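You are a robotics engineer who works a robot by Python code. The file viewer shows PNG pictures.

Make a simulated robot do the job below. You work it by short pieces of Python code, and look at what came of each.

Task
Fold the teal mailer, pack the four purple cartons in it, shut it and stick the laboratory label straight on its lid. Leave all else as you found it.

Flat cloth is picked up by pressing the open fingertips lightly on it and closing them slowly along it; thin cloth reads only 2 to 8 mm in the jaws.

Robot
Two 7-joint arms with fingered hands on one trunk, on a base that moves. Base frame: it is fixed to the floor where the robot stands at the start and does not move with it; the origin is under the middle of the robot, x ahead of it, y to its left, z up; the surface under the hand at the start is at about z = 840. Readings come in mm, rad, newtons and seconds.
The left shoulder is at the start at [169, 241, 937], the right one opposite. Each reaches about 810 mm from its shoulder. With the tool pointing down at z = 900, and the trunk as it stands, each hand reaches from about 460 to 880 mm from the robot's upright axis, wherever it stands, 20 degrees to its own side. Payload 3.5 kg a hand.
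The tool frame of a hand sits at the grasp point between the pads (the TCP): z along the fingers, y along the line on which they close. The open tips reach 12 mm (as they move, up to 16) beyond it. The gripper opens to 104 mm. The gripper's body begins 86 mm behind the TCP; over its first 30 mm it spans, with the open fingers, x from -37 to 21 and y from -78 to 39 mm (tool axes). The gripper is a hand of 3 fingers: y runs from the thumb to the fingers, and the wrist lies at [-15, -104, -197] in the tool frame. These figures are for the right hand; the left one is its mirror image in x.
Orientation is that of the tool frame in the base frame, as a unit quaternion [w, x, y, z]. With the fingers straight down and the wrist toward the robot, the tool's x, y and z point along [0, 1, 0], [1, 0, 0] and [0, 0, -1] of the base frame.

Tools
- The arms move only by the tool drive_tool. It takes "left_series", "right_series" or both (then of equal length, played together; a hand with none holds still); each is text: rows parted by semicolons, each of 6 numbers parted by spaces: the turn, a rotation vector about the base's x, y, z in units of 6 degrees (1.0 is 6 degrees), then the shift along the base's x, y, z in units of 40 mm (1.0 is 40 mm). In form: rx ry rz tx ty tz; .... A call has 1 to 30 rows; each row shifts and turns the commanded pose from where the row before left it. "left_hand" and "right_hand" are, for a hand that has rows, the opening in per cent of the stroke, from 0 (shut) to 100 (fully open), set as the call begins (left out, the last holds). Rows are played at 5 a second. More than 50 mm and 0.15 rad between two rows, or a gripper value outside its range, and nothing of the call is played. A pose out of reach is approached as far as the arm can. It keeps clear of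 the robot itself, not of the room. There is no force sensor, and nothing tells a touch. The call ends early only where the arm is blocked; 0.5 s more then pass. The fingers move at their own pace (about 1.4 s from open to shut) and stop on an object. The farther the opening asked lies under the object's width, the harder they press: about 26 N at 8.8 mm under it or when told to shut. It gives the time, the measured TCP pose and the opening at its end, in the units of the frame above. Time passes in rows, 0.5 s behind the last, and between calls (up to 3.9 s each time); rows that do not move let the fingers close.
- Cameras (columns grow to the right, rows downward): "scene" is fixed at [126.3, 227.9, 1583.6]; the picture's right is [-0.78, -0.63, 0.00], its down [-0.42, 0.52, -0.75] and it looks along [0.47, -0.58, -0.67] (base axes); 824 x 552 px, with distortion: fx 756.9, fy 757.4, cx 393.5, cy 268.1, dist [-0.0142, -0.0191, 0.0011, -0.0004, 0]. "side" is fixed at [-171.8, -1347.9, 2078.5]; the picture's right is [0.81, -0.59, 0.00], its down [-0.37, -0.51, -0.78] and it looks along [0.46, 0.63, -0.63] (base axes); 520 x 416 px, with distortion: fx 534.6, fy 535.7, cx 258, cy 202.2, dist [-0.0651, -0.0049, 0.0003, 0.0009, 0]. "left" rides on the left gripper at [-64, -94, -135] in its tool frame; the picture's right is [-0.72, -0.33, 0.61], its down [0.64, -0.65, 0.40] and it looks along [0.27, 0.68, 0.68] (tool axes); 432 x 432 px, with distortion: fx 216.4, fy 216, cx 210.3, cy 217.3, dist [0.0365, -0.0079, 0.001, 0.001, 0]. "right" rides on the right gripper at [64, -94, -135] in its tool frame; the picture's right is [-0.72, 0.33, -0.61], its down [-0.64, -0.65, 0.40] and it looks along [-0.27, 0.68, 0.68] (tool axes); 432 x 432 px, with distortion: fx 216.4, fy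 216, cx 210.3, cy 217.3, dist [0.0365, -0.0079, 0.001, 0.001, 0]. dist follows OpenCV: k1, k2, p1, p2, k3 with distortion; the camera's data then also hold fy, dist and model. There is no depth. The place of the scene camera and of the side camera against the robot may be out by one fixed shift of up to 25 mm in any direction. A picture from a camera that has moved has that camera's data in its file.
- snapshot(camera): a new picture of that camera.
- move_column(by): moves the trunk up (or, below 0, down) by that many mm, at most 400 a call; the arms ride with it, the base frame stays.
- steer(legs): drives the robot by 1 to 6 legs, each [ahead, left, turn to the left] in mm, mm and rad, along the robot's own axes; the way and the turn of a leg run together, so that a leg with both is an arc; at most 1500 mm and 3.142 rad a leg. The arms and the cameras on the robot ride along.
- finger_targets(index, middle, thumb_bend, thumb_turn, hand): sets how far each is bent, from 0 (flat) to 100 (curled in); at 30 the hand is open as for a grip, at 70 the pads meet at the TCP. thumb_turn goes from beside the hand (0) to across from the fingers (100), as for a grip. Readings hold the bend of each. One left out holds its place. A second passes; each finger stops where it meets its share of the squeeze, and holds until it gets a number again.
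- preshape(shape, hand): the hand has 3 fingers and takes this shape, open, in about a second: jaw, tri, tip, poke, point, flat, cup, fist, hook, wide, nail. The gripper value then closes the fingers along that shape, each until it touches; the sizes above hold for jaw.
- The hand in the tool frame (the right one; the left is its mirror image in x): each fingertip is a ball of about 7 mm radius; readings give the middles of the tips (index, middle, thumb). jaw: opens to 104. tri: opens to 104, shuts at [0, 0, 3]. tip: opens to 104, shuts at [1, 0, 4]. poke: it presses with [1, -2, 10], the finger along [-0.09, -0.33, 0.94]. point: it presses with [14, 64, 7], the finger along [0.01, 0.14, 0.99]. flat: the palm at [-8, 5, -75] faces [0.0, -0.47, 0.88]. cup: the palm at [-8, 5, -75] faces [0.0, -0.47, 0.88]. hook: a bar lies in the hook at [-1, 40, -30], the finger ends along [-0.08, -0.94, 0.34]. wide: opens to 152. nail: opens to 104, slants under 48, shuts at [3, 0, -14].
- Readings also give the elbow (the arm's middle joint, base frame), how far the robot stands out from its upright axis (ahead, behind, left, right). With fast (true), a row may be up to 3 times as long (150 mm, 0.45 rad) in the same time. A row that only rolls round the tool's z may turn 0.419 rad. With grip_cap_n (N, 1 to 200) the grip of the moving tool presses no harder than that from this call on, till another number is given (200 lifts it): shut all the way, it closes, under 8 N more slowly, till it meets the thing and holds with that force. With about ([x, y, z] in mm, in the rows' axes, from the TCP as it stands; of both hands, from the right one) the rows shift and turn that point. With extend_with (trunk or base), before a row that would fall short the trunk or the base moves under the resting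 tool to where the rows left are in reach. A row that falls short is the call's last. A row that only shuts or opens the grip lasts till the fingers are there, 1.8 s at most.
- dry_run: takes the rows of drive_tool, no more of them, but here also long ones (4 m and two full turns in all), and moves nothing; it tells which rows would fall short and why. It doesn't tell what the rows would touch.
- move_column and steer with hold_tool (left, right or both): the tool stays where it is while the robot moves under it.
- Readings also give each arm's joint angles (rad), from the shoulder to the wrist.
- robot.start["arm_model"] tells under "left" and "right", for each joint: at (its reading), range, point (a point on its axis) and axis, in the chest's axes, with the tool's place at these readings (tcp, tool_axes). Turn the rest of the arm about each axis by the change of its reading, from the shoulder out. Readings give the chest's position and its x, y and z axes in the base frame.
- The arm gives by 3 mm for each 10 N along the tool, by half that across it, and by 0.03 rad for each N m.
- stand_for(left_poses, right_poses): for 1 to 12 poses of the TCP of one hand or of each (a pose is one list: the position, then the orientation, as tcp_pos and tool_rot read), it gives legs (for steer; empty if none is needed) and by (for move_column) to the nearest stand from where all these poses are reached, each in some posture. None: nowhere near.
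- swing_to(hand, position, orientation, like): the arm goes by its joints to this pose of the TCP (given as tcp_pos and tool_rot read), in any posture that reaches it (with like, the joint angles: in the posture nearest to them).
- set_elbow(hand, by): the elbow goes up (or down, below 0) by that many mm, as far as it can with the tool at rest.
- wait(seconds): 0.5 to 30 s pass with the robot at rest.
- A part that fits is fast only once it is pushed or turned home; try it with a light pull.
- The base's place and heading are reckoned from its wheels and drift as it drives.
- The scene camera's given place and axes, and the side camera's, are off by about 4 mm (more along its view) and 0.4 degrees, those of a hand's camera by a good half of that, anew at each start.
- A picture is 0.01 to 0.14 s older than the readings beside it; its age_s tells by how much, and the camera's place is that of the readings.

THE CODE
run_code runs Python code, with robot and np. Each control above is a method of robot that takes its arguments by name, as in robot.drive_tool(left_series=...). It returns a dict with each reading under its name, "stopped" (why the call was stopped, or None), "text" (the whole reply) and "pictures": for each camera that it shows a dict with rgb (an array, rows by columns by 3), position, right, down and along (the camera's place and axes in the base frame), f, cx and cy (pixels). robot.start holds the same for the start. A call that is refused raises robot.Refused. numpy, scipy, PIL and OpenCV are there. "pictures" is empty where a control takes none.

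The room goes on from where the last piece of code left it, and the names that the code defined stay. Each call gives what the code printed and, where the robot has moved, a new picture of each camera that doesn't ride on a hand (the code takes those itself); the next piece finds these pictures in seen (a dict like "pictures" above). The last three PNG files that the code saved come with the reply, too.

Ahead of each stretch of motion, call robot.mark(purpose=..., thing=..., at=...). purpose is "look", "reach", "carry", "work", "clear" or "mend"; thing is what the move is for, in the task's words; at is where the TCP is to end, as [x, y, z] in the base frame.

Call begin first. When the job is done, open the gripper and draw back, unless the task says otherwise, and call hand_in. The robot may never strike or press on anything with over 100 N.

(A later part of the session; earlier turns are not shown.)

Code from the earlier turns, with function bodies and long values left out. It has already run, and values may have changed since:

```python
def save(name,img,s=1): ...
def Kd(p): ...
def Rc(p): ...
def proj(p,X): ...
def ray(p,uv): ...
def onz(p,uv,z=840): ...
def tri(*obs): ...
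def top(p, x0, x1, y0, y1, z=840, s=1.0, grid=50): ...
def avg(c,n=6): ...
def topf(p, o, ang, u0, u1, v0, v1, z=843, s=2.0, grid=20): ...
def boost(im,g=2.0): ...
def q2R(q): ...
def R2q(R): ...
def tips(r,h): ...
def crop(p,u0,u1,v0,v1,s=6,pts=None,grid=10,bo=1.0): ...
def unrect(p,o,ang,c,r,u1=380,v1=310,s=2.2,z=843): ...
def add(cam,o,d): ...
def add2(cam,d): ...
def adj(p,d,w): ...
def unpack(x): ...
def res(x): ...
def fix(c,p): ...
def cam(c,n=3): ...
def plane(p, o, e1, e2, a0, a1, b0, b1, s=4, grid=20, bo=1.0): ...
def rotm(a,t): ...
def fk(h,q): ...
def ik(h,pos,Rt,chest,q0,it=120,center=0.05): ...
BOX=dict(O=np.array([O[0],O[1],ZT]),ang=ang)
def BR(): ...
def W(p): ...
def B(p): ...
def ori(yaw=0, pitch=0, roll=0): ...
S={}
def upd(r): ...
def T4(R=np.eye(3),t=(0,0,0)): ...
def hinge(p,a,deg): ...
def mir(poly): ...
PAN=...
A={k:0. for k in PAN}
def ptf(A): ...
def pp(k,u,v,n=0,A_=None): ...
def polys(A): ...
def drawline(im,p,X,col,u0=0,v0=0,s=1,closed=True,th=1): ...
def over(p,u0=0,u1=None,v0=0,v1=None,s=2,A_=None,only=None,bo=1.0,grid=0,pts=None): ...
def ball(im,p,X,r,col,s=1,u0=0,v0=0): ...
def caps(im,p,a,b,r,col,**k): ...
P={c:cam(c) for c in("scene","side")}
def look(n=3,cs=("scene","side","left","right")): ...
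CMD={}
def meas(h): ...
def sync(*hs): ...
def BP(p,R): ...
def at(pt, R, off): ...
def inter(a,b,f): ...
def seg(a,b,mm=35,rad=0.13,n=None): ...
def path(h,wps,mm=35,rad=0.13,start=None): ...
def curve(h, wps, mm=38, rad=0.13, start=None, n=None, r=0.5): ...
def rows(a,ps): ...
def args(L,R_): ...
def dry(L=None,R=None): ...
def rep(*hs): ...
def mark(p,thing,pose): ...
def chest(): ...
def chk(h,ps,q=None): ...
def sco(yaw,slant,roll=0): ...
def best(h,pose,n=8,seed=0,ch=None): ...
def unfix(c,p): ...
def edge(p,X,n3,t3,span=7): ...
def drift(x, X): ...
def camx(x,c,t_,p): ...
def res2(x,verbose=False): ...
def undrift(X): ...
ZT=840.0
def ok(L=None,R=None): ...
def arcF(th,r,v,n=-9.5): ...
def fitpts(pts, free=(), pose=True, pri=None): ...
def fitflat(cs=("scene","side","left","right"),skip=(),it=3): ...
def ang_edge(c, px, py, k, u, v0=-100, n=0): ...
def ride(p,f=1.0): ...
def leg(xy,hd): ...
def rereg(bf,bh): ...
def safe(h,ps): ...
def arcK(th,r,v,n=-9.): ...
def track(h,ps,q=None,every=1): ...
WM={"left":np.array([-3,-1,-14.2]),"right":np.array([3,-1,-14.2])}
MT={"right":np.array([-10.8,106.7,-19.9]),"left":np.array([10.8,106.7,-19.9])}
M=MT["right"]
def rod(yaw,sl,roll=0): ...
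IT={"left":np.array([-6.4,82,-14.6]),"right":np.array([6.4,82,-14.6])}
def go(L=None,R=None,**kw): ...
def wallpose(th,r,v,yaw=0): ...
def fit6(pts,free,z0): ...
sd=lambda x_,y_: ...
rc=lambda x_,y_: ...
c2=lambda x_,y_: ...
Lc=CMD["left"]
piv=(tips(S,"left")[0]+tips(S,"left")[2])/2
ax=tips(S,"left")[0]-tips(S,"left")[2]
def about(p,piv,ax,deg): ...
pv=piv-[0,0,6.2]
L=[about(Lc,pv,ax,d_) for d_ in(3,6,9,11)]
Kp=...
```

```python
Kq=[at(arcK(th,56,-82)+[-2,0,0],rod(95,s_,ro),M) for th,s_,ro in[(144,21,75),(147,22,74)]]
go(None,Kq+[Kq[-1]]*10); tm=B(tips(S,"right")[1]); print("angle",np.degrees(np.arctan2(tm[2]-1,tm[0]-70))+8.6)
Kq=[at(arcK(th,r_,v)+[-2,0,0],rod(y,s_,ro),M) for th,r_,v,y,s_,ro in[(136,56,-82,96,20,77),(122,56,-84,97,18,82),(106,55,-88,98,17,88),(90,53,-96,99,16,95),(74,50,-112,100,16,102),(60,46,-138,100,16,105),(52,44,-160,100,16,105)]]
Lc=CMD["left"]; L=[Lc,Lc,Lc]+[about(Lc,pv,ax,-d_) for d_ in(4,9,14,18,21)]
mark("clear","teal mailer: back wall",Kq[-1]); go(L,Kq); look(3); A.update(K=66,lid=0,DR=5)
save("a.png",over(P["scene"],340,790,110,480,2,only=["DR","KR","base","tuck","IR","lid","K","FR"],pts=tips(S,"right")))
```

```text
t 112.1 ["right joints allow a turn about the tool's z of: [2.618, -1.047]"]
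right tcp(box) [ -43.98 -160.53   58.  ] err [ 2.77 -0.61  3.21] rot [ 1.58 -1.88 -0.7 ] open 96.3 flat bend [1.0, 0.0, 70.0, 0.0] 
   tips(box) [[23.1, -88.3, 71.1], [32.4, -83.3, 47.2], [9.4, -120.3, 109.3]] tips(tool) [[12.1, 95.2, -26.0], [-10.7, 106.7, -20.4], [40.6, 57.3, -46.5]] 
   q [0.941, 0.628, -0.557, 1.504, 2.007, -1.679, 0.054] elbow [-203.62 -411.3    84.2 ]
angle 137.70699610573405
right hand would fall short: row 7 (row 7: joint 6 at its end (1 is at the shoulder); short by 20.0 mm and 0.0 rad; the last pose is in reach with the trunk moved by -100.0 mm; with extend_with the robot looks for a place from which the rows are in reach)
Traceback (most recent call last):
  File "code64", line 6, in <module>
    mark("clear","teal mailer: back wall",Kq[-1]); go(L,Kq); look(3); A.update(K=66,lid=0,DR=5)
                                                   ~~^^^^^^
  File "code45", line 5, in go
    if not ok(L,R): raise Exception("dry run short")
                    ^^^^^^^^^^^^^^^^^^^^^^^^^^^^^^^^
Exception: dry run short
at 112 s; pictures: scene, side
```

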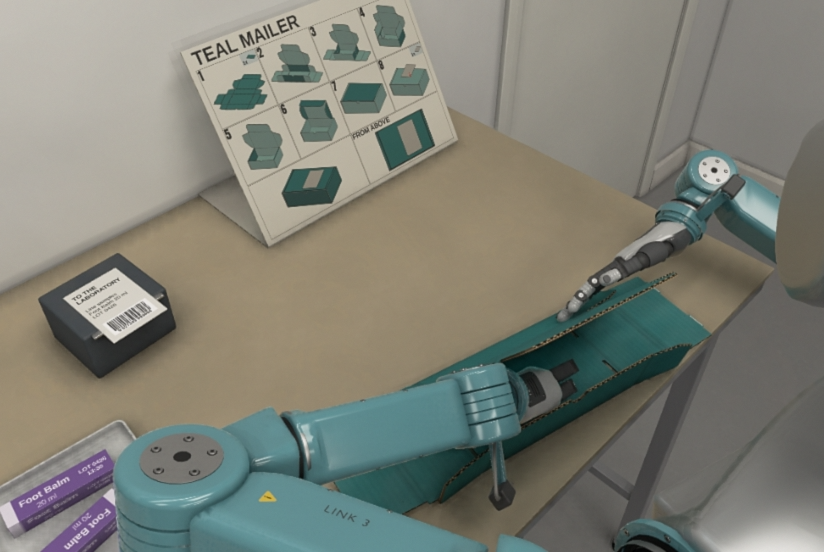

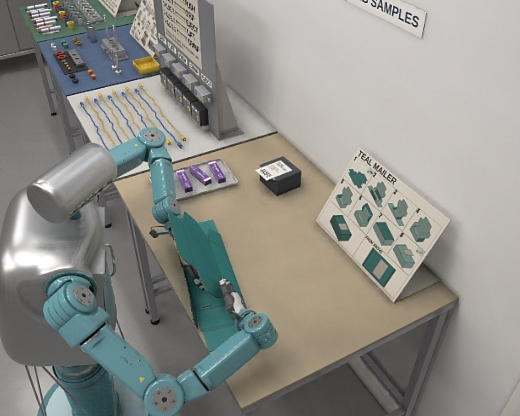

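```python
Kq=[at(arcK(th,r_,v)+[-2,0,0],rod(y,s_,ro),M) for th,r_,v,y,s_,ro in[(136,56,-82,95,20,77),(122,56,-84,95,18,82),(106,55,-88,95,17,88),(90,53,-96,94,17,95),(74,50,-112,92,17,100),(60,46,-138,89,18,103),(52,44,-160,86,18,104)]]
go(L,Kq); look(3); A.update(K=66,lid=0,DR=5)
save("a.png",over(P["scene"],340,790,110,480,2,only=["DR","KR","base","tuck","IR","lid","K","FR"],pts=tips(S,"right")))
```

```text
t 114.1 ["left joints allow a turn about the tool's z of: [3.142, 0.0]", "right joints allow a turn about the tool's z of: [1.222, -0.873]"]
left tcp(box) [-23.67  45.29  -5.5 ] err [0.68 0.82 7.76] rot [-1.3  -0.32  0.08] open 151.9 wide bend [14.0, 16.0, 0.0, 100.0] 
   tips(box) [[-35.3, -36.6, 8.9], [-16.9, -38.1, 10.8], [-23.8, 130.3, 10.4]] tips(tool) [[-7.6, 82.4, -14.2], [10.9, 83.5, -13.4], [0.3, -84.7, -17.5]] 
   q [1.967, 0.721, -2.032, 2.129, 1.429, -0.534, -0.136] elbow [-92.7 406.5 288.6]
right tcp(box) [  23.44 -215.24   80.8 ] err [-0.46 -1.71 -0.22] rot [0.35 0.11 0.19] open 96.3 flat bend [1.0, 1.0, 70.0, 0.0] 
   tips(box) [[106.5, -166.7, 55.7], [98.3, -160.3, 31.2], [104.4, -198.2, 96.6]] tips(tool) [[12.1, 95.2, -26.0], [-10.9, 103.5, -15.6], [40.6, 57.3, -46.5]] 
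   q [1.047, 0.606, -0.548, 1.044, 2.143, -1.766, 0.358] elbow [-185.38 -411.14  104.8 ]
at 114 s; pictures: scene, side, a.png
```

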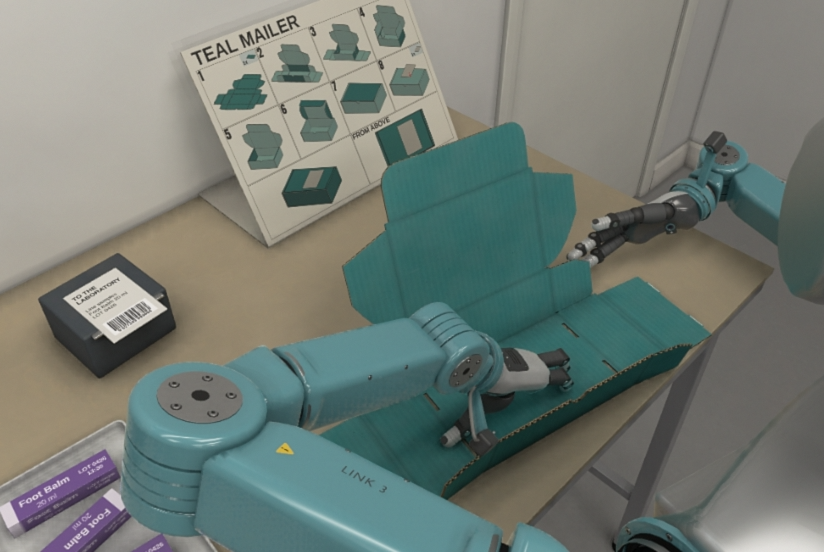

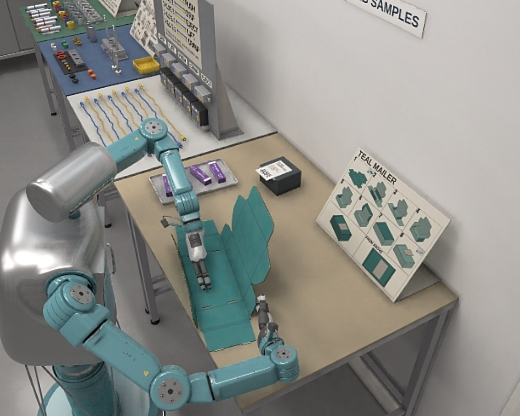

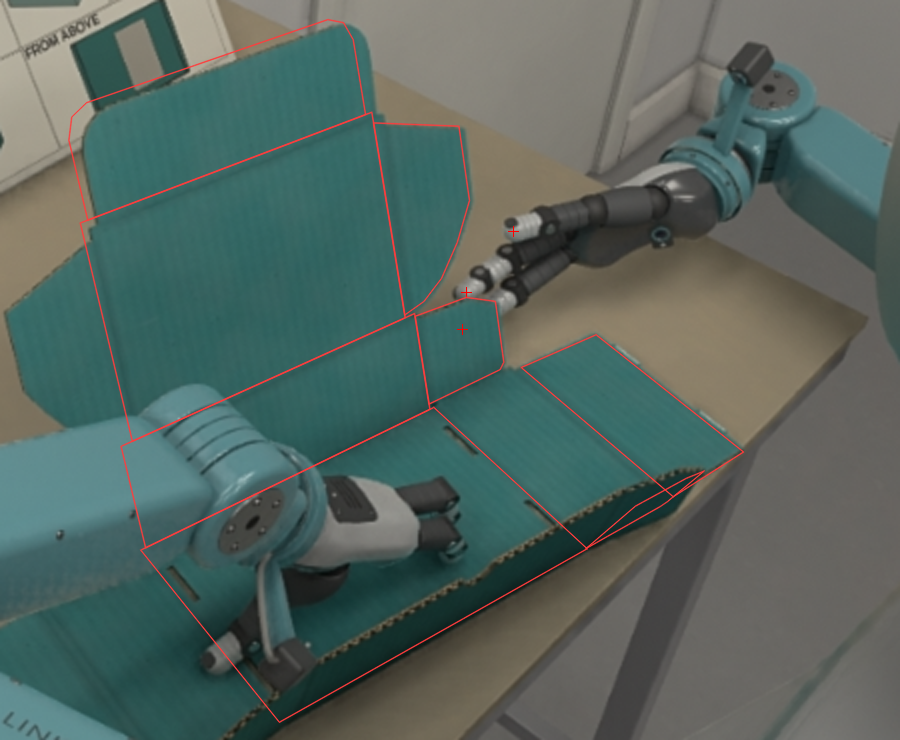

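```python
c3=lambda x_,y_:(340+x_/2-.25,110+y_/2-.25)
fitpts([("scene","base",38.5,-111,1,*c3(461,439)),("scene","base",38.5,111,1,*c3(185,582)),("scene","IR",67,-264,1.5,*c3(598,333)),("scene","IR",-67,-264,1.5,*c3(742,450)),("scene","KR",126,-182,0,*c3(498,302)),("scene","DR",256,-168,0,*c3(464,128)),("scene","DL",256,168,0,*c3(6,314)),("scene","lid",284,106,0,*c3(88,224)),("scene","lid",284,-106,0,*c3(383,115)),("scene","K",143,-108,0,*c3(410,319)),("scene","FR",-126,-182,0,*c3(703,470)),("scene","F",-143,-14,0,*c3(487,574))],free=("K","lid","DR","DL","KR","F","FR"))
def earpt(k,wall,e,s_,r_,n=-8.5):
    su=1 if k[0]=="K" else -1; sv=1 if k[1]=="L" else -1
    return pp(k,su*(72+r_),sv*(114+s_),n,{k[0]:wall,k:e})
E=[at(earpt("KR",w_,e,48,32),rod(y,s_,ro),M) for w_,e,y,s_,ro in[(67,0,88,19,100),(69,16,90,20,95),(71,33,90,22,90),(73,50,89,24,85),(74,67,87,26,80),(74,84,84,28,75),(74,100,80,30,70),(73,114,75,31,65),(72,126,70,32,60),(71,136,65,33,56),(70,144,61,34,52),(70,148,60,34,50),(70,148,60,34,50)]]
mark("work","teal mailer: right back ear",E[-1]); go(None,E); look(3); A["KR"]=140
save("a.png",over(P["scene"],480,740,210,400,3.5,only=["KR","K","base"],pts=tips(S,"right")))
```

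```text
box [ 370.56 -340.52] -20.33 {'K': np.float64(68.6), 'lid': np.float64(0.6), 'DR': np.float64(0.4), 'DL': np.float64(5.9), 'KR': np.float64(-0.1), 'F': np.float64(76.4), 'FR': np.float64(-3.8)} res [-1.1  1.4 -3.9 -0.2 -0.6  0.7  1.   1.3 -0.2  0.5  0.  -0.1  0.5 -1.  -0.1  1.1 -0.1 -0.1  0.1 -0.2 -0.7  0.5  4.6 -3.5]
t 117.2 ["right joints allow a turn about the tool's z of: [3.142, -3.142]"]
right tcp(box) [ -50.23 -117.03   46.8 ] err [-0.42 -0.97  0.9 ] rot [ 0.    0.15 -0.14] open 0.1 flat bend [0.0, 0.0, 70.0, 0.0] 
   tips(box) [[38.2, -70.7, 62.3], [53.9, -80.0, 46.0], [3.6, -82.3, 101.5]] tips(tool) [[12.0, 97.2, -24.9], [-10.2, 107.5, -23.6], [40.6, 57.3, -46.5]] 
   q [0.843, 0.812, -0.602, 2.135, 1.477, -1.257, 0.597] elbow [-240.96 -455.91   92.6 ]
at 117 s; pictures: scene, side, a.png
```

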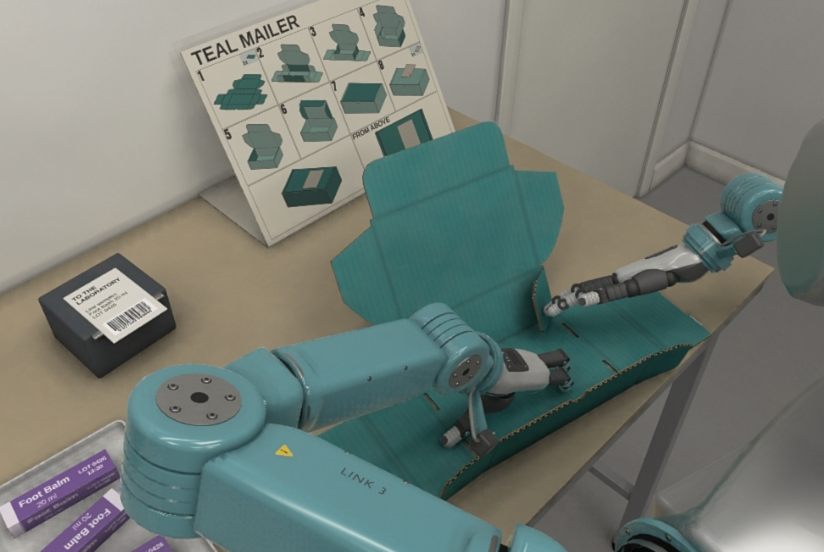

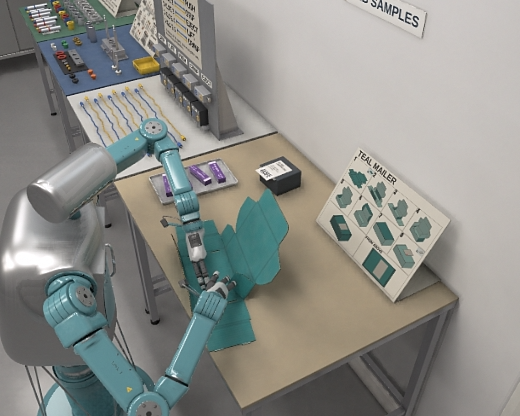

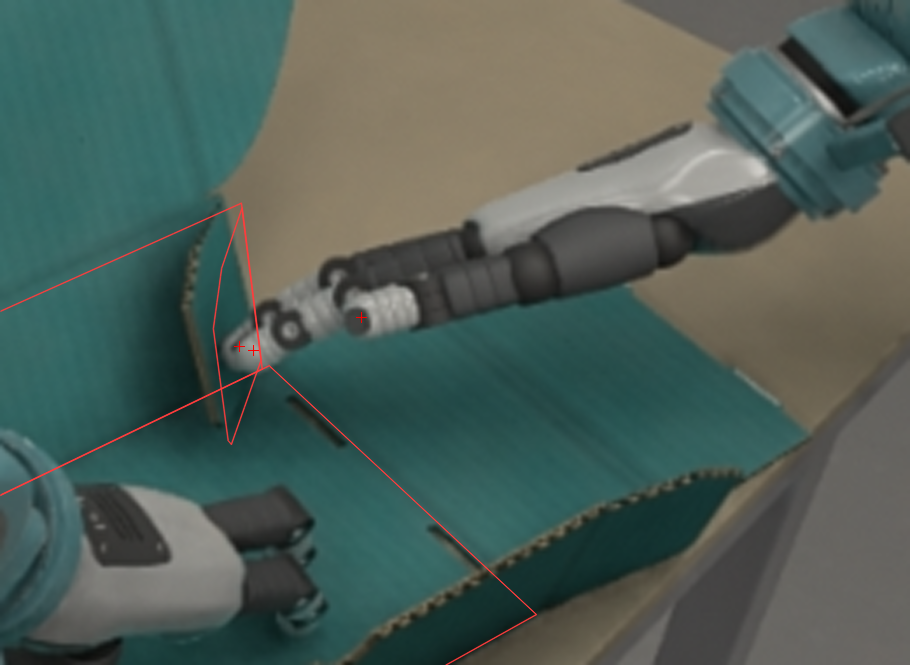

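```python
E=[at(earpt("KR",68,e,48,32),rod(y,s_,ro),M) for e,y,s_,ro in[(125,63,33,46),(100,67,32,39),(75,71,31,32)]]
E+=curve("right",[at((5,-175,42),rod(74,29,20),M),at((-60,-212,40),rod(78,27,5),M),at((-105,-200,36),rod(78,26,0),M),at(earpt("FR",73,-8,50,34),rod(78,26,0),M)],start=E[-1],mm=30)
mark("reach","teal mailer: right front ear",E[-1]); go(None,E,quiet=True)
E=[at(earpt("FR",w_,e,48,34),rod(y,s_,0),M) for w_,e,y,s_ in[(75,10,78,26),(77,28,79,27),(79,46,80,28),(80,64,82,29),(80,82,85,30),(78,99,88,31),(76,114,91,32),(73,127,94,33),(70,137,97,34),(67,144,99,35),(66,147,100,35),(66,147,100,35)]]
mark("work","teal mailer: right front ear",E[-1]); go(None,E); look(3); A.update(FR=140,KR=72,F=68,K=68)
save("a.png",over(P["scene"],480,740,210,420,3.5,only=["KR","K","base","FR"],pts=tips(S,"right")))
```

```text
t 123.4 ["right joints allow a turn about the tool's z of: [1.571, -2.618]"]
right tcp(box) [ -47.16 -185.74   21.  ] err [ 0.58 -1.58  0.86] rot [ 0.01 -0.08  0.23] open 95.9 flat bend [1.0, 0.0, 70.0, 0.0] 
   tips(box) [[-74.0, -93.8, 51.5], [-55.1, -81.3, 46.9], [-96.9, -139.0, 70.4]] tips(tool) [[10.0, 96.7, -25.5], [-10.8, 105.4, -20.4], [40.6, 57.3, -46.5]] 
   q [0.942, 0.768, -0.606, 1.958, 1.682, -1.597, -0.88] elbow [-221.68 -446.95  100.7 ]
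at 123 s; pictures: scene, side, a.png
```

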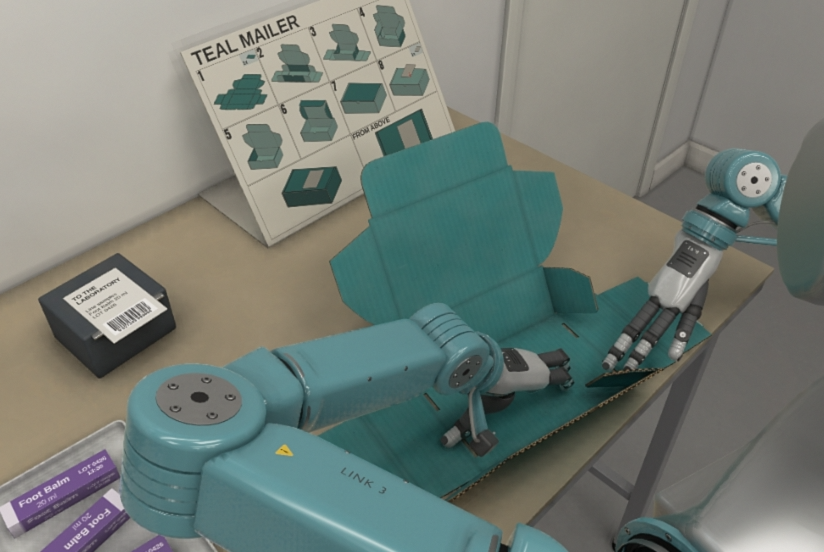

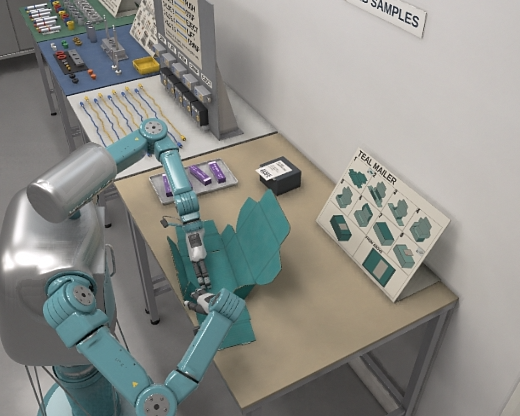

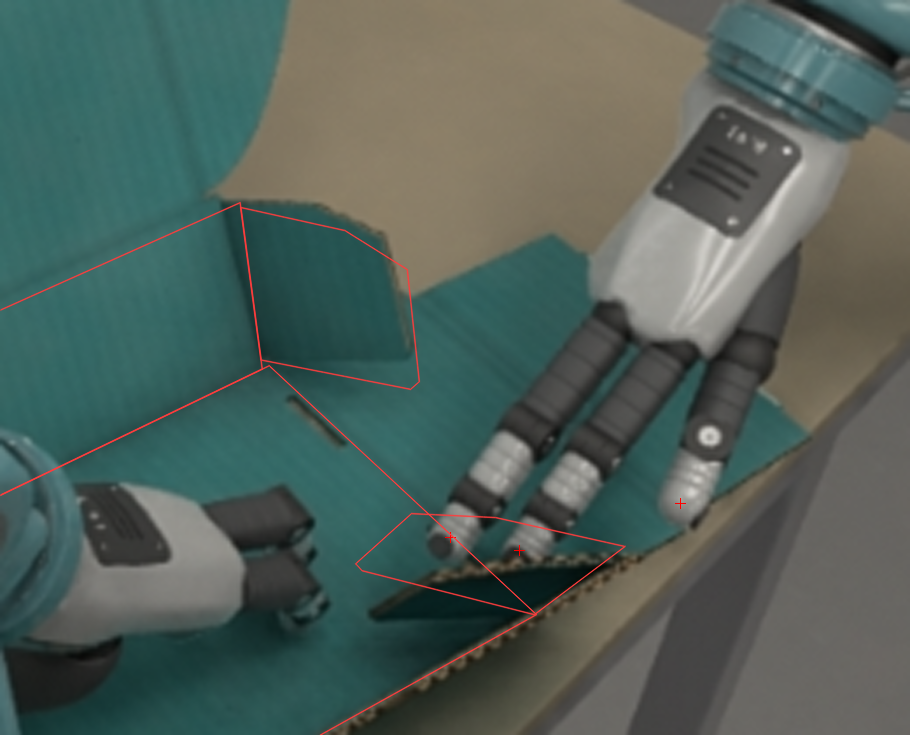

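```python
E=[at(earpt("FR",64,e,48,34),rod(y,s_,0),M) for e,y,s_ in[(128,98,36),(105,96,38),(82,94,40)]]
E+=curve("right",[at((-22,-150,70),rod(92,42,0),M),at((-10,-120,135),rod(90,42,0),M)],start=E[-1],mm=30)
mark("clear","teal mailer: right front ear",E[-1]); go(None,E,quiet=True)
look(2,("scene",)); 
Lc=CMD["left"]; Lo=ori(-93,0,6)
L=path("left",[at((-36,-38,17),Lo,IT["left"])+(9,),at((-66,-38,17),Lo,IT["left"])+(15,),at((-84,-38,17),Lo,IT["left"])+(6,),at((-50,-30,40),Lo,IT["left"])+(20,)])
mark("work","teal mailer: slide its side corner over the edge",L[-1]); go(L,None); look(3)
A.update(F=62,FR=65,KR=62,K=61)
save("a.png",over(P["scene"],340,790,110,540,2,only=["KR","base","IR","K","FR"]))
```

```text
t 127.8 ["left joints allow a turn about the tool's z of: [3.142, 0.0]"]
left tcp(box) [-37.18  53.53  27.3 ] err [0.65 2.06 1.15] rot [-0.28 -0.01  0.09] open 152.2 wide bend [14.0, 16.0, 0.0, 100.0] 
   tips(box) [[-49.5, -29.6, 42.7], [-32.5, -28.8, 41.7], [-35.5, 136.8, 42.1]] tips(tool) [[-6.5, 83.7, -15.8], [10.3, 82.1, -13.0], [-0.9, -83.2, -15.4]] 
   q [2.084, 0.771, -2.016, 2.19, 1.653, -0.602, -0.258] elbow [-103.15  418.34  310.  ]
at 128 s; pictures: scene, side, a.png
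```

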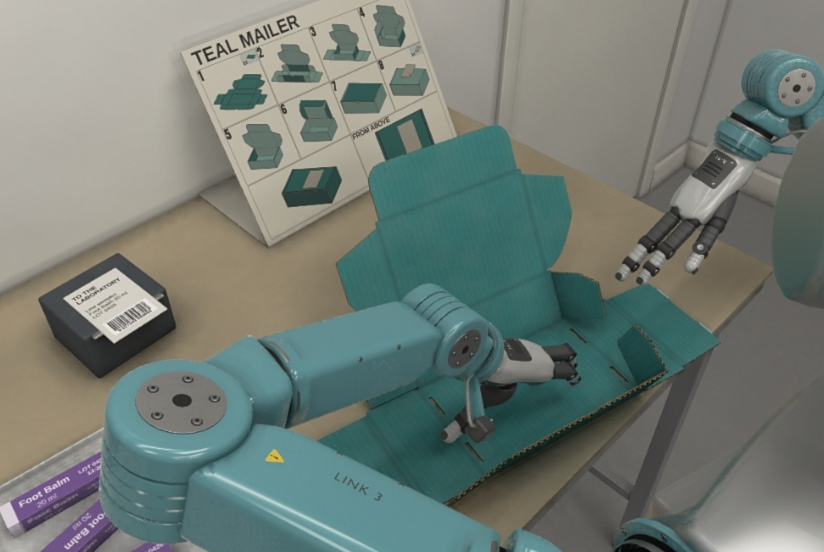

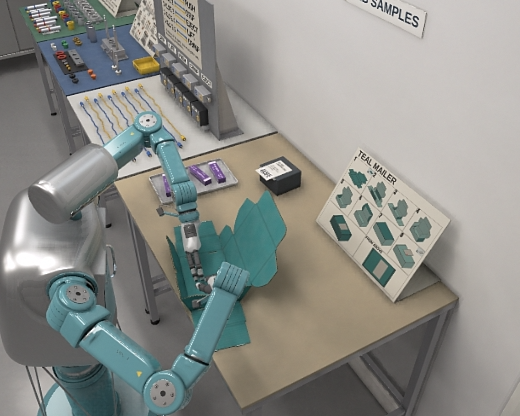

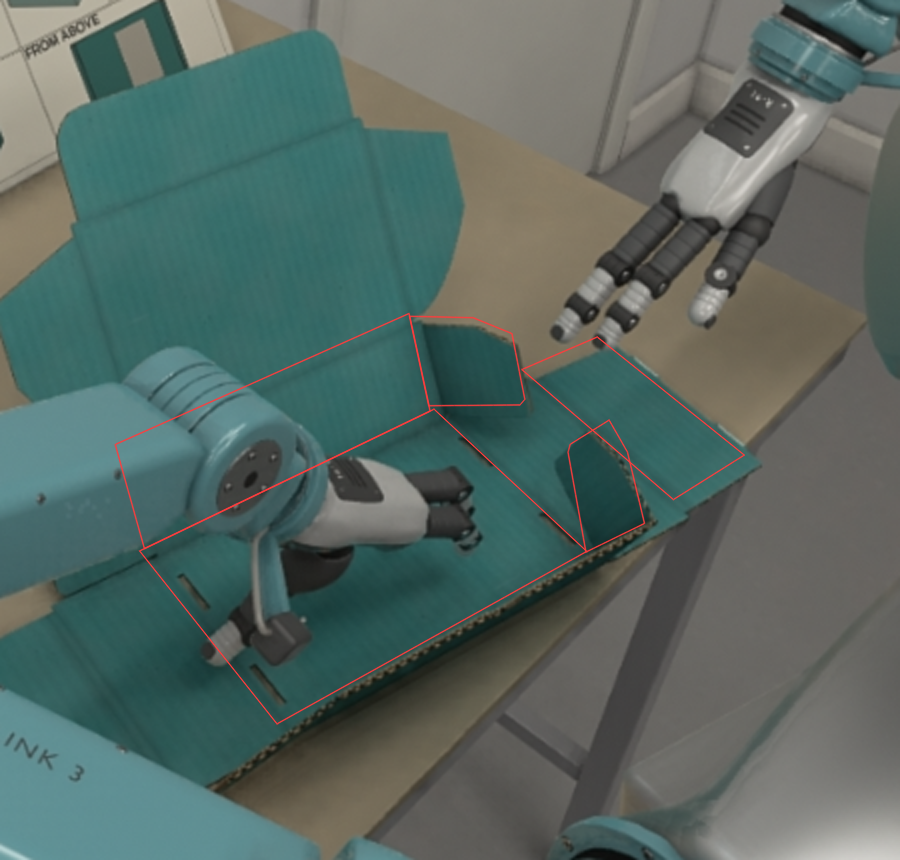

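```python
fitpts([("scene","base",38.5,111,1,*c3(193,591)),("scene","base",-38.5,111,1,*c3(267,685)),("scene","base",38.5,-111,1,*c3(477,451)),("scene","IR",-67,-264,1.5,*c3(761,466)),("scene","KR",126,-182,0,*c3(520,343)),("scene","lid",284,106,0,*c3(72,224)),("scene","lid",284,-106,0,*c3(361,118)),("scene","K",143,-108,0,*c3(414,321)),("scene","FR",-126,-182,0,*c3(559,458)),("scene","F",-143,-114,0,*c3(657,520))],free=("K","lid","KR","F","FR"))
ML=MT["left"]; FM={"left":np.array([-0.6,101.6,-22.4]),"right":np.array([0.6,101.6,-22.4])}
L=curve("left",[BP((-20,90,95),ori(-90,0)),BP((0,215,105),ori(-88,6))],mm=40)
mark("reach","teal mailer: left back ear",L[-1]); go(L,None,quiet=True)
upd(robot.preshape(shape="flat",hand="left")); upd(robot.preshape(shape="wide",hand="right"))
L=curve("left",[at((50,205,75),rod(-86,28,0),FM["left"]),at((122,205,40),rod(-84,24,0),FM["left"]),at(earpt("KL",A["K"],-10,50,34,-22),rod(-84,24,0),FM["left"])],mm=32)
R=curve("right",[at((0,-70,105),ori(90,0),WM["right"]),at((0,-40,60),ori(90,0),WM["right"]),at((0,-40,18),ori(90,0),WM["right"])],mm=28)
R+=path("right",[at((0,-40,3),ori(90,0),WM["right"])],4,start=R[-1])
go(L,R); look(2)
save("a.png",over(P["right"],0,432,0,432,2,only=["KL","base","K","FL","F"],pts=tips(S,"left")))
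```

```text
box [ 358.33 -340.05] -20.73 {'K': np.float64(58.2), 'lid': np.float64(-0.8), 'KR': np.float64(70.0), 'F': np.float64(66.9), 'FR': np.float64(108.3)} res [-0.1  0.   0.  -0.3 -0.4  0.1  1.3 -1.2 -0.2 -0.3  0.2  0.3 -0.2 -0.   0.6  1.2 -2.4 -2.1  1.2  2.2]
t 134.3 ["left joints allow a turn about the tool's z of: [1.92, -0.698]", "right joints allow a turn about the tool's z of: [1.745, -2.793]"]
left tcp(box) [105.38 254.54 -33.6 ] err [-1.2   2.41 -1.16] rot [-0.23 -0.11  0.15] open 95.9 flat bend [0.0, 0.0, 32.0, 0.0] 
   tips(box) [[102.6, 167.0, 13.4], [126.8, 159.2, 11.9], [68.7, 206.5, 26.0]] tips(tool) [[-12.1, 95.6, -24.2], [11.1, 105.3, -20.2], [-41.5, 57.2, -47.0]] 
   q [1.627, 1.044, -1.744, 1.367, 2.517, -0.983, -1.536] elbow [-147.84  478.28  223.5 ]
right tcp(box) [  3.63 -41.03  -5.7 ] err [ 0.63 -2.03  5.5 ] rot [ 0.85 -0.19 -0.13] open 151.9 wide bend [14.0, 15.0, 0.0, 100.0] 
   tips(box) [[-2.2, 41.3, 10.8], [14.3, 43.7, 10.6], [3.3, -125.2, 9.3]] tips(tool) [[6.0, 82.5, -15.3], [-10.5, 85.0, -15.0], [0.1, -83.9, -16.2]] 
   q [1.115, 0.44, -0.927, 1.845, 1.342, -1.4, -0.503] elbow [-137.99 -358.1    93.1 ]
at 134 s; pictures: scene, side, a.png
```

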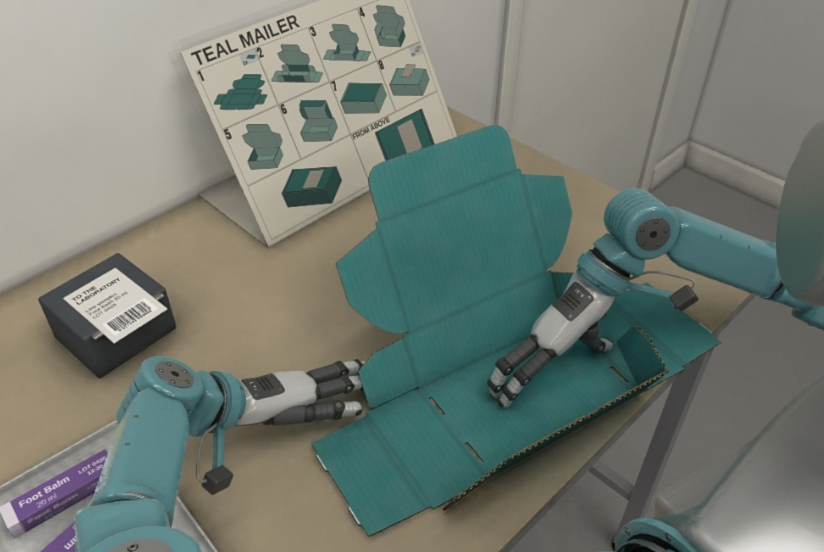

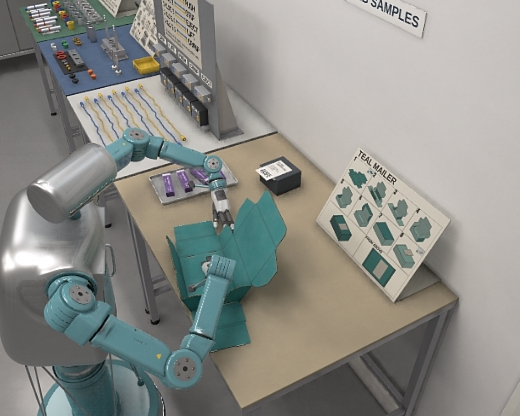

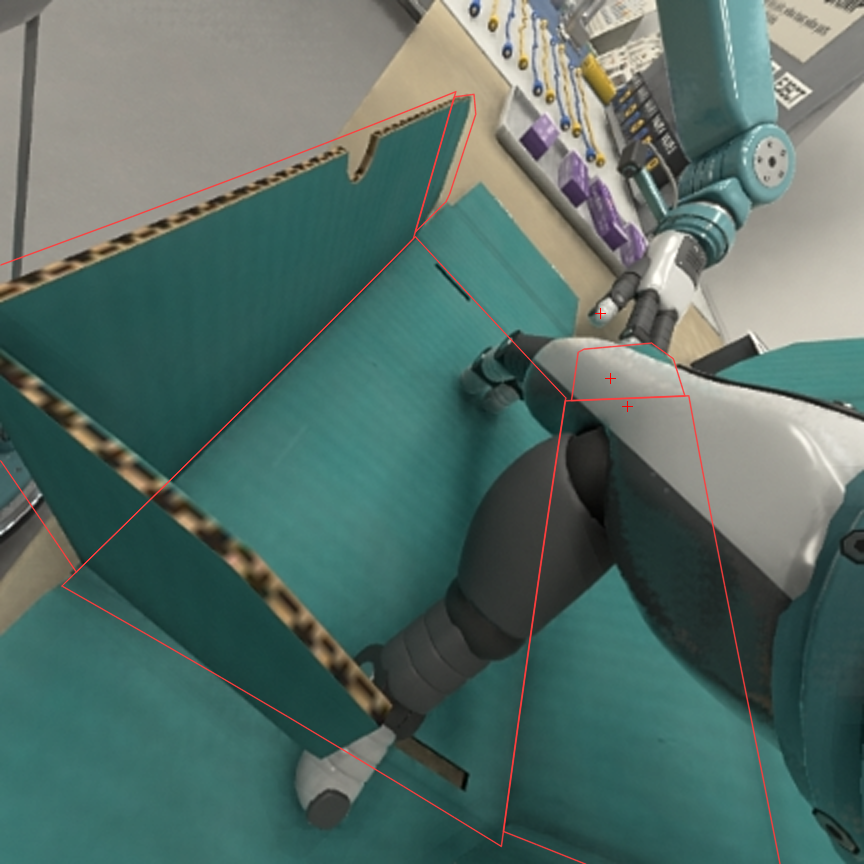

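```python
FL_=FM["left"]
E=[at(earpt("KL",w_,e,s0,36,n_),rod(-y,s_,0),FL_) for w_,e,s0,n_,y,s_ in[(61,2,48,-19,85,25),(64,18,46,-18,87,26),(67,35,45,-16,88,27),(69,52,44,-14,88,29),(70,69,44,-12,87,31),(70,86,44,-11,84,33),(68,102,44,-10,80,35),(66,116,44,-10,76,36),(63,128,44,-10,72,37),(61,137,44,-10,68,38),(60,141,44,-10,67,38),(60,141,44,-10,67,38)]]
mark("work","teal mailer: left back ear",E[-1]); go(E,None); look(2,("scene",)); im1=over(P["scene"],300,560,280,500,3,only=["K","KL"],A_=dict(A,K=60,KL=141))
E=[at(earpt("KL",62,e,44,36,-10),rod(-y,s_,0),FL_) for e,y,s_ in[(120,69,37),(96,72,36),(72,75,34)]]
E+=curve("left",[at((15,180,44),rod(-76,31,0),FL_),at((-55,216,42),rod(-78,28,0),FL_),at((-125,208,36),rod(-78,26,0),FL_),at(earpt("FL",66,-10,48,36,-21),rod(-78,26,0),FL_)],start=E[-1],mm=30)
mark("reach","teal mailer: left front ear",E[-1]); go(E,None); look(2,("scene",))
save("a.png",im1); save("b.png",over(P["scene"],300,560,280,552,3,only=["K","KL","FL"],A_=dict(A,K=60,KL=70)))
```

```text
t 137.9 ["left joints allow a turn about the tool's z of: [3.142, -2.618]"]
left tcp(box) [ 20.84 182.98  26.2 ] err [ 0.7   3.12 -1.31] rot [-0.36 -0.02  0.03] open 95.9 flat bend [0.0, 0.0, 32.0, 0.0] 
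   tips(box) [[48.0, 90.5, 49.9], [71.5, 90.7, 44.9], [5.0, 114.4, 73.6]] tips(tool) [[-11.2, 95.9, -23.1], [10.5, 104.9, -18.1], [-41.5, 57.2, -47.0]] 
   q [2.002, 1.166, -1.932, 2.126, 1.696, -0.742, -0.243] elbow [-178.35  500.42  277.7 ]
t 140.8 ["left joints allow a turn about the tool's z of: [2.967, -0.349]"]
left tcp(box) [-131.43  253.32  -22.1 ] err [ 0.83  2.92 -1.15] rot [ 0.17 -0.08 -0.13] open 95.9 flat bend [0.0, 0.0, 32.0, 0.0] 
   tips(box) [[-124.1, 163.8, 20.2], [-100.9, 156.7, 19.1], [-162.6, 199.4, 35.6]] tips(tool) [[-11.2, 95.9, -23.1], [10.1, 107.1, -19.6], [-41.5, 57.2, -47.0]] 
   q [1.735, 1.803, -1.983, 2.396, 2.039, -0.682, -1.162] elbow [-361.74  544.23  250.  ]
at 141 s; pictures: scene, side, a.png, b.png
```

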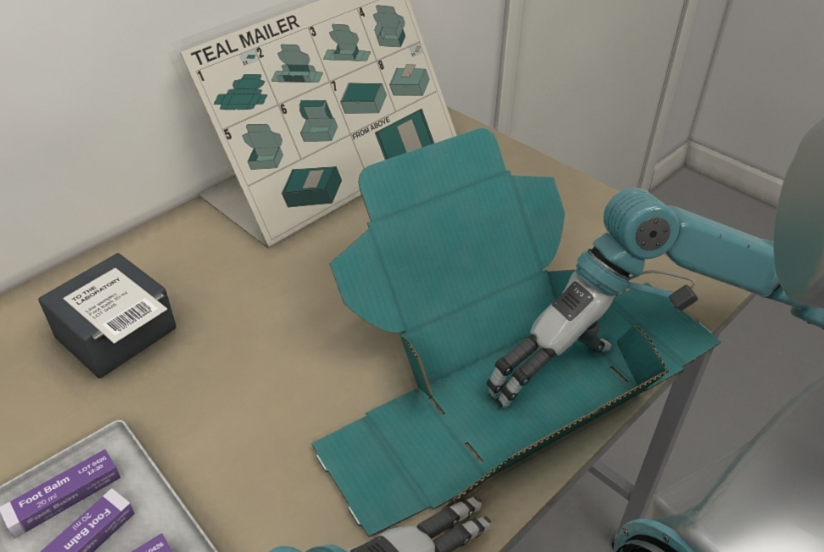

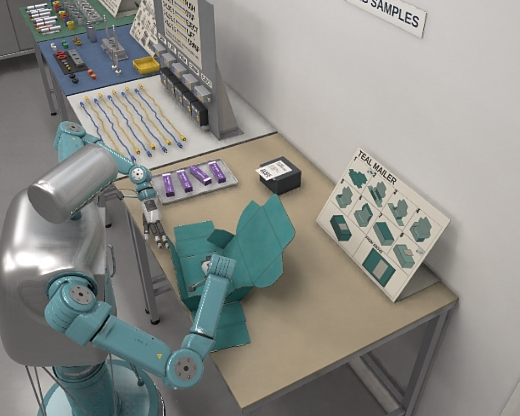

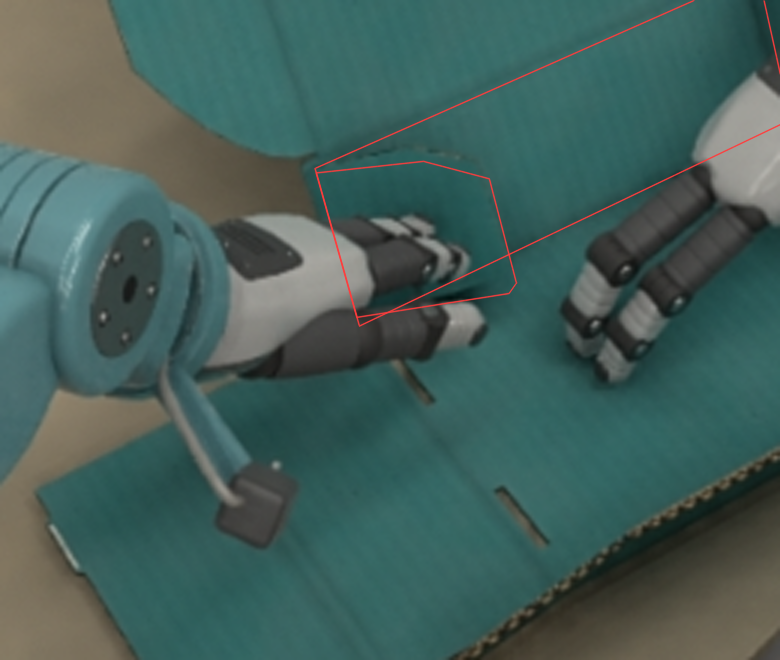

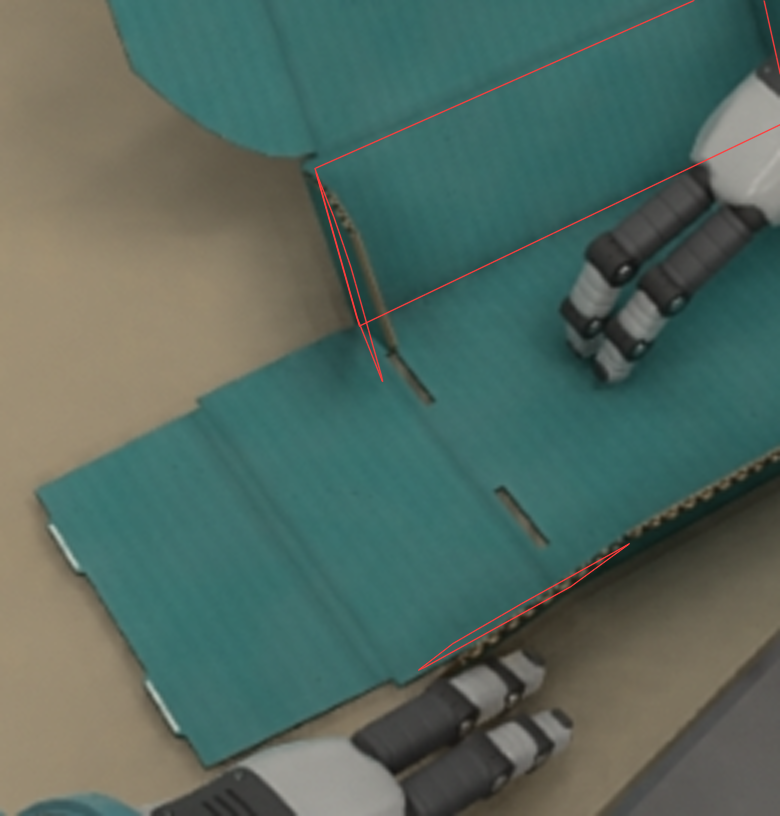

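```python
E=[at(earpt("FL",w_,e,s0,36,n_),rod(-y,s_,0),FL_) for w_,e,s0,n_,y,s_ in[(68,4,47,-20,79,26),(71,20,46,-19,80,27),(74,37,45,-18,81,28),(76,54,44,-16,83,29),(77,71,44,-14,85,30),(77,88,44,-13,88,31),(75,104,44,-12,91,33),(72,118,44,-11,94,34),(69,129,44,-11,97,35),(66,137,44,-11,99,36),(65,141,44,-11,100,36),(65,141,44,-11,100,36)]]
E+=[at(earpt("FL",66,e,44,36,-12),rod(-y,s_,0),FL_) for e,y,s_ in[(120,98,36),(96,96,37),(72,94,38)]]
E+=curve("left",[at((-30,175,70),rod(-92,38,0),FL_),at((-10,160,125),rod(-90,38,0),FL_)],start=E[-1],mm=30)
mark("work","teal mailer: left front ear",E[11]); go(E,None); look(3)
save("b.png",crop(P["scene"],300,740,230,552,2.6,grid=20))
save("a.png",crop(P["right"],0,432,0,432,2,grid=20))
```

```text
t 145.1 ["left joints allow a turn about the tool's z of: [2.618, -1.396]"]
left tcp(box) [ -8.94 263.34 102.8 ] err [0.46 1.74 0.2 ] rot [-0.17  0.32  0.11] open 0.1 flat bend [0.0, 0.0, 32.0, 0.0] 
   tips(box) [[-19.7, 167.8, 127.9], [2.7, 157.3, 123.1], [-50.1, 206.2, 150.2]] tips(tool) [[-11.1, 95.6, -24.7], [11.3, 106.1, -20.0], [-41.5, 57.2, -47.0]] 
   q [2.115, 1.342, -1.787, 1.984, 2.19, -1.225, -0.951] elbow [-223.04  525.84  282.7 ]
at 145 s; pictures: scene, side, b.png, a.png
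```

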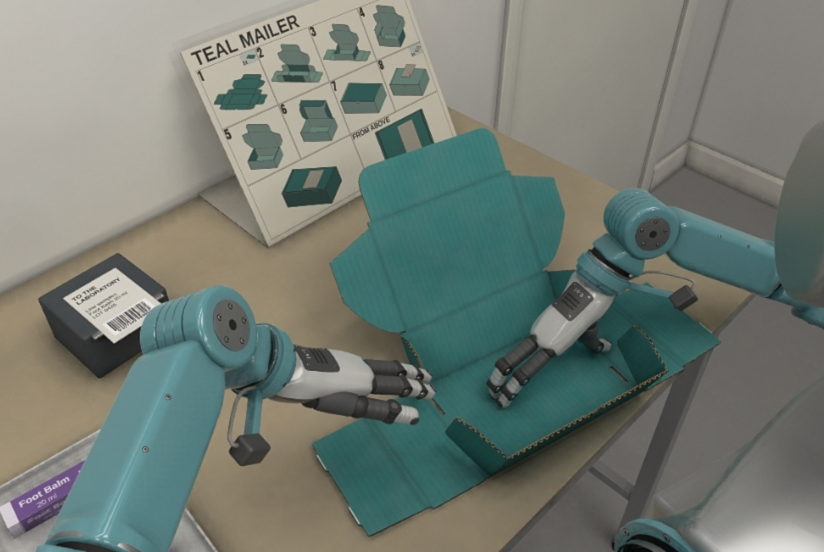

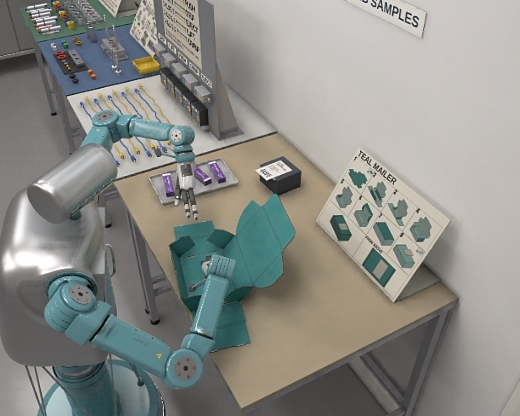

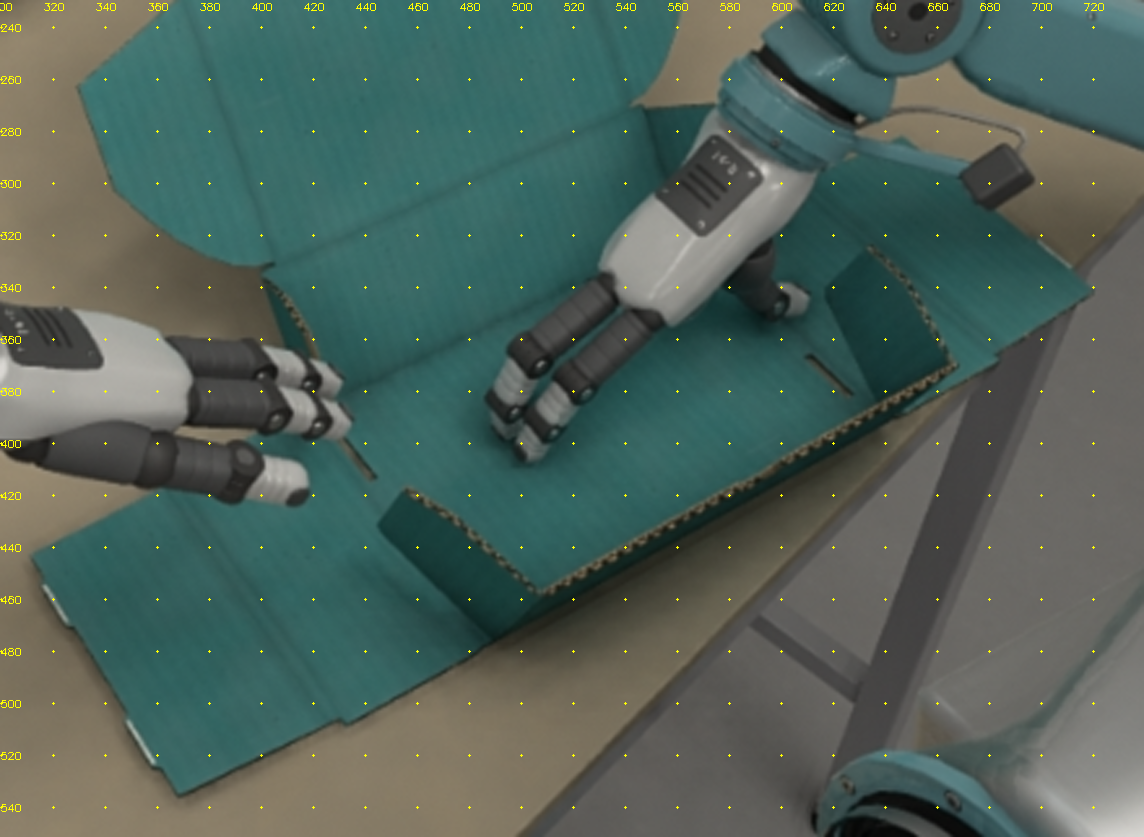

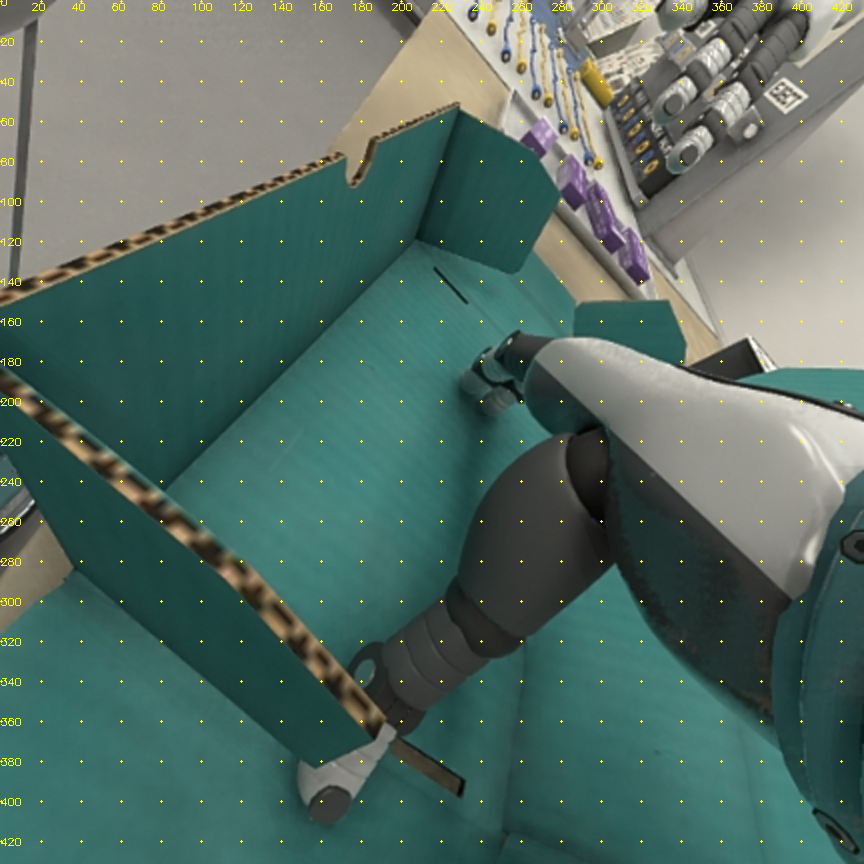

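```python
HG=0.0;ZM=1.5
def ptf(A):
    Tm={}
    for k,(par,p,a,poly) in PAN.items():
        Tm[k]=T4(t=(0,0,ZM)) if par is None else Tm[par]@hinge((p[0],p[1],HG),a,A.get(k,0))
    return Tm
pts=[("scene","F",-143,114,0,507,458),("scene","F",-143,-114,0,666,371),("scene","FL",-126,182,0,456,417.5),("scene","FL",-79,182,0,445,431),("scene","FR",-126,-182,0,634,324.5),("scene","FR",-79,-182,0,617,340),("scene","IL",-67,264,1.5,369,535),("scene","IL",67,264,1.5,312,443),("scene","IR",-67,-264,1.5,719,340),("scene","base",-38.5,-111,1,618.5,373.5),("scene","K",143,114,0,401,333),("scene","K",143,-114,0,547,270),("scene","DL",256,168,1,329.5,263),
("right","F",-143,114,0,228,52),("right","FL",-126,182,1.5,279,98),("right","FL",-79,182,1.5,260,134),("right","KL",79,182,1.5,287,151),("right","KL",126,182,1.5,333,149.5),("right","FR",-126,-182,0,190,362),("right","FR",-79,-182,-1.5,158,380),("right","base",-38.5,111,1,225,141.5)]
A.update(FL=70,KL=75,FR=75)
for HG in(0.,1.5): fitpts(pts,free=("F","K","lid","FL","FR","KL"))
```

```text
box [ 358.04 -339.12] -20.86 {'F': np.float64(69.4), 'K': np.float64(53.9), 'lid': np.float64(-9.6), 'FL': np.float64(73.0), 'FR': np.float64(81.0), 'KL': np.float64(85.3)} res [ 0.6 -0.1  1.9 -0.9 -0.8 -1.2 -0.1 -0.8 -0.7  0.  -0.4  0.8 -1.7  1.4 -1.7  0.   2.9  2.1  0.5  1.1  0.4  1.6  1.6 -0.2 -0.3 -1.   1.5 -4.5  3.
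 -3.5 -0.5  0.2  0.5  0.7  1.1 -0.9  2.7 -1.1 -1.2  3.2 -0.3 -0.5]
box [ 357.48 -338.5 ] -21.0 {'F': np.float64(70.1), 'K': np.float64(54.7), 'lid': np.float64(-10.9), 'FL': np.float64(74.3), 'FR': np.float64(81.8), 'KL': np.float64(90.2)} res [ 0.8  0.1  2.8 -0.5 -1.3 -2.  -0.3 -1.1 -0.4 -0.5  0.2  0.7 -2.1  1.7 -1.8  0.1  3.5  2.9  0.8  1.8  0.4  1.   2.  -0.5 -0.5 -1.5  1.8 -6.9  4.1
 -3.9  0.1 -0.3  0.2  1.   1.5 -1.2  4.1 -0.8 -2.   3.1 -0.5 -1. ]
at 145 s; pictures: none, as the robot has not moved
```

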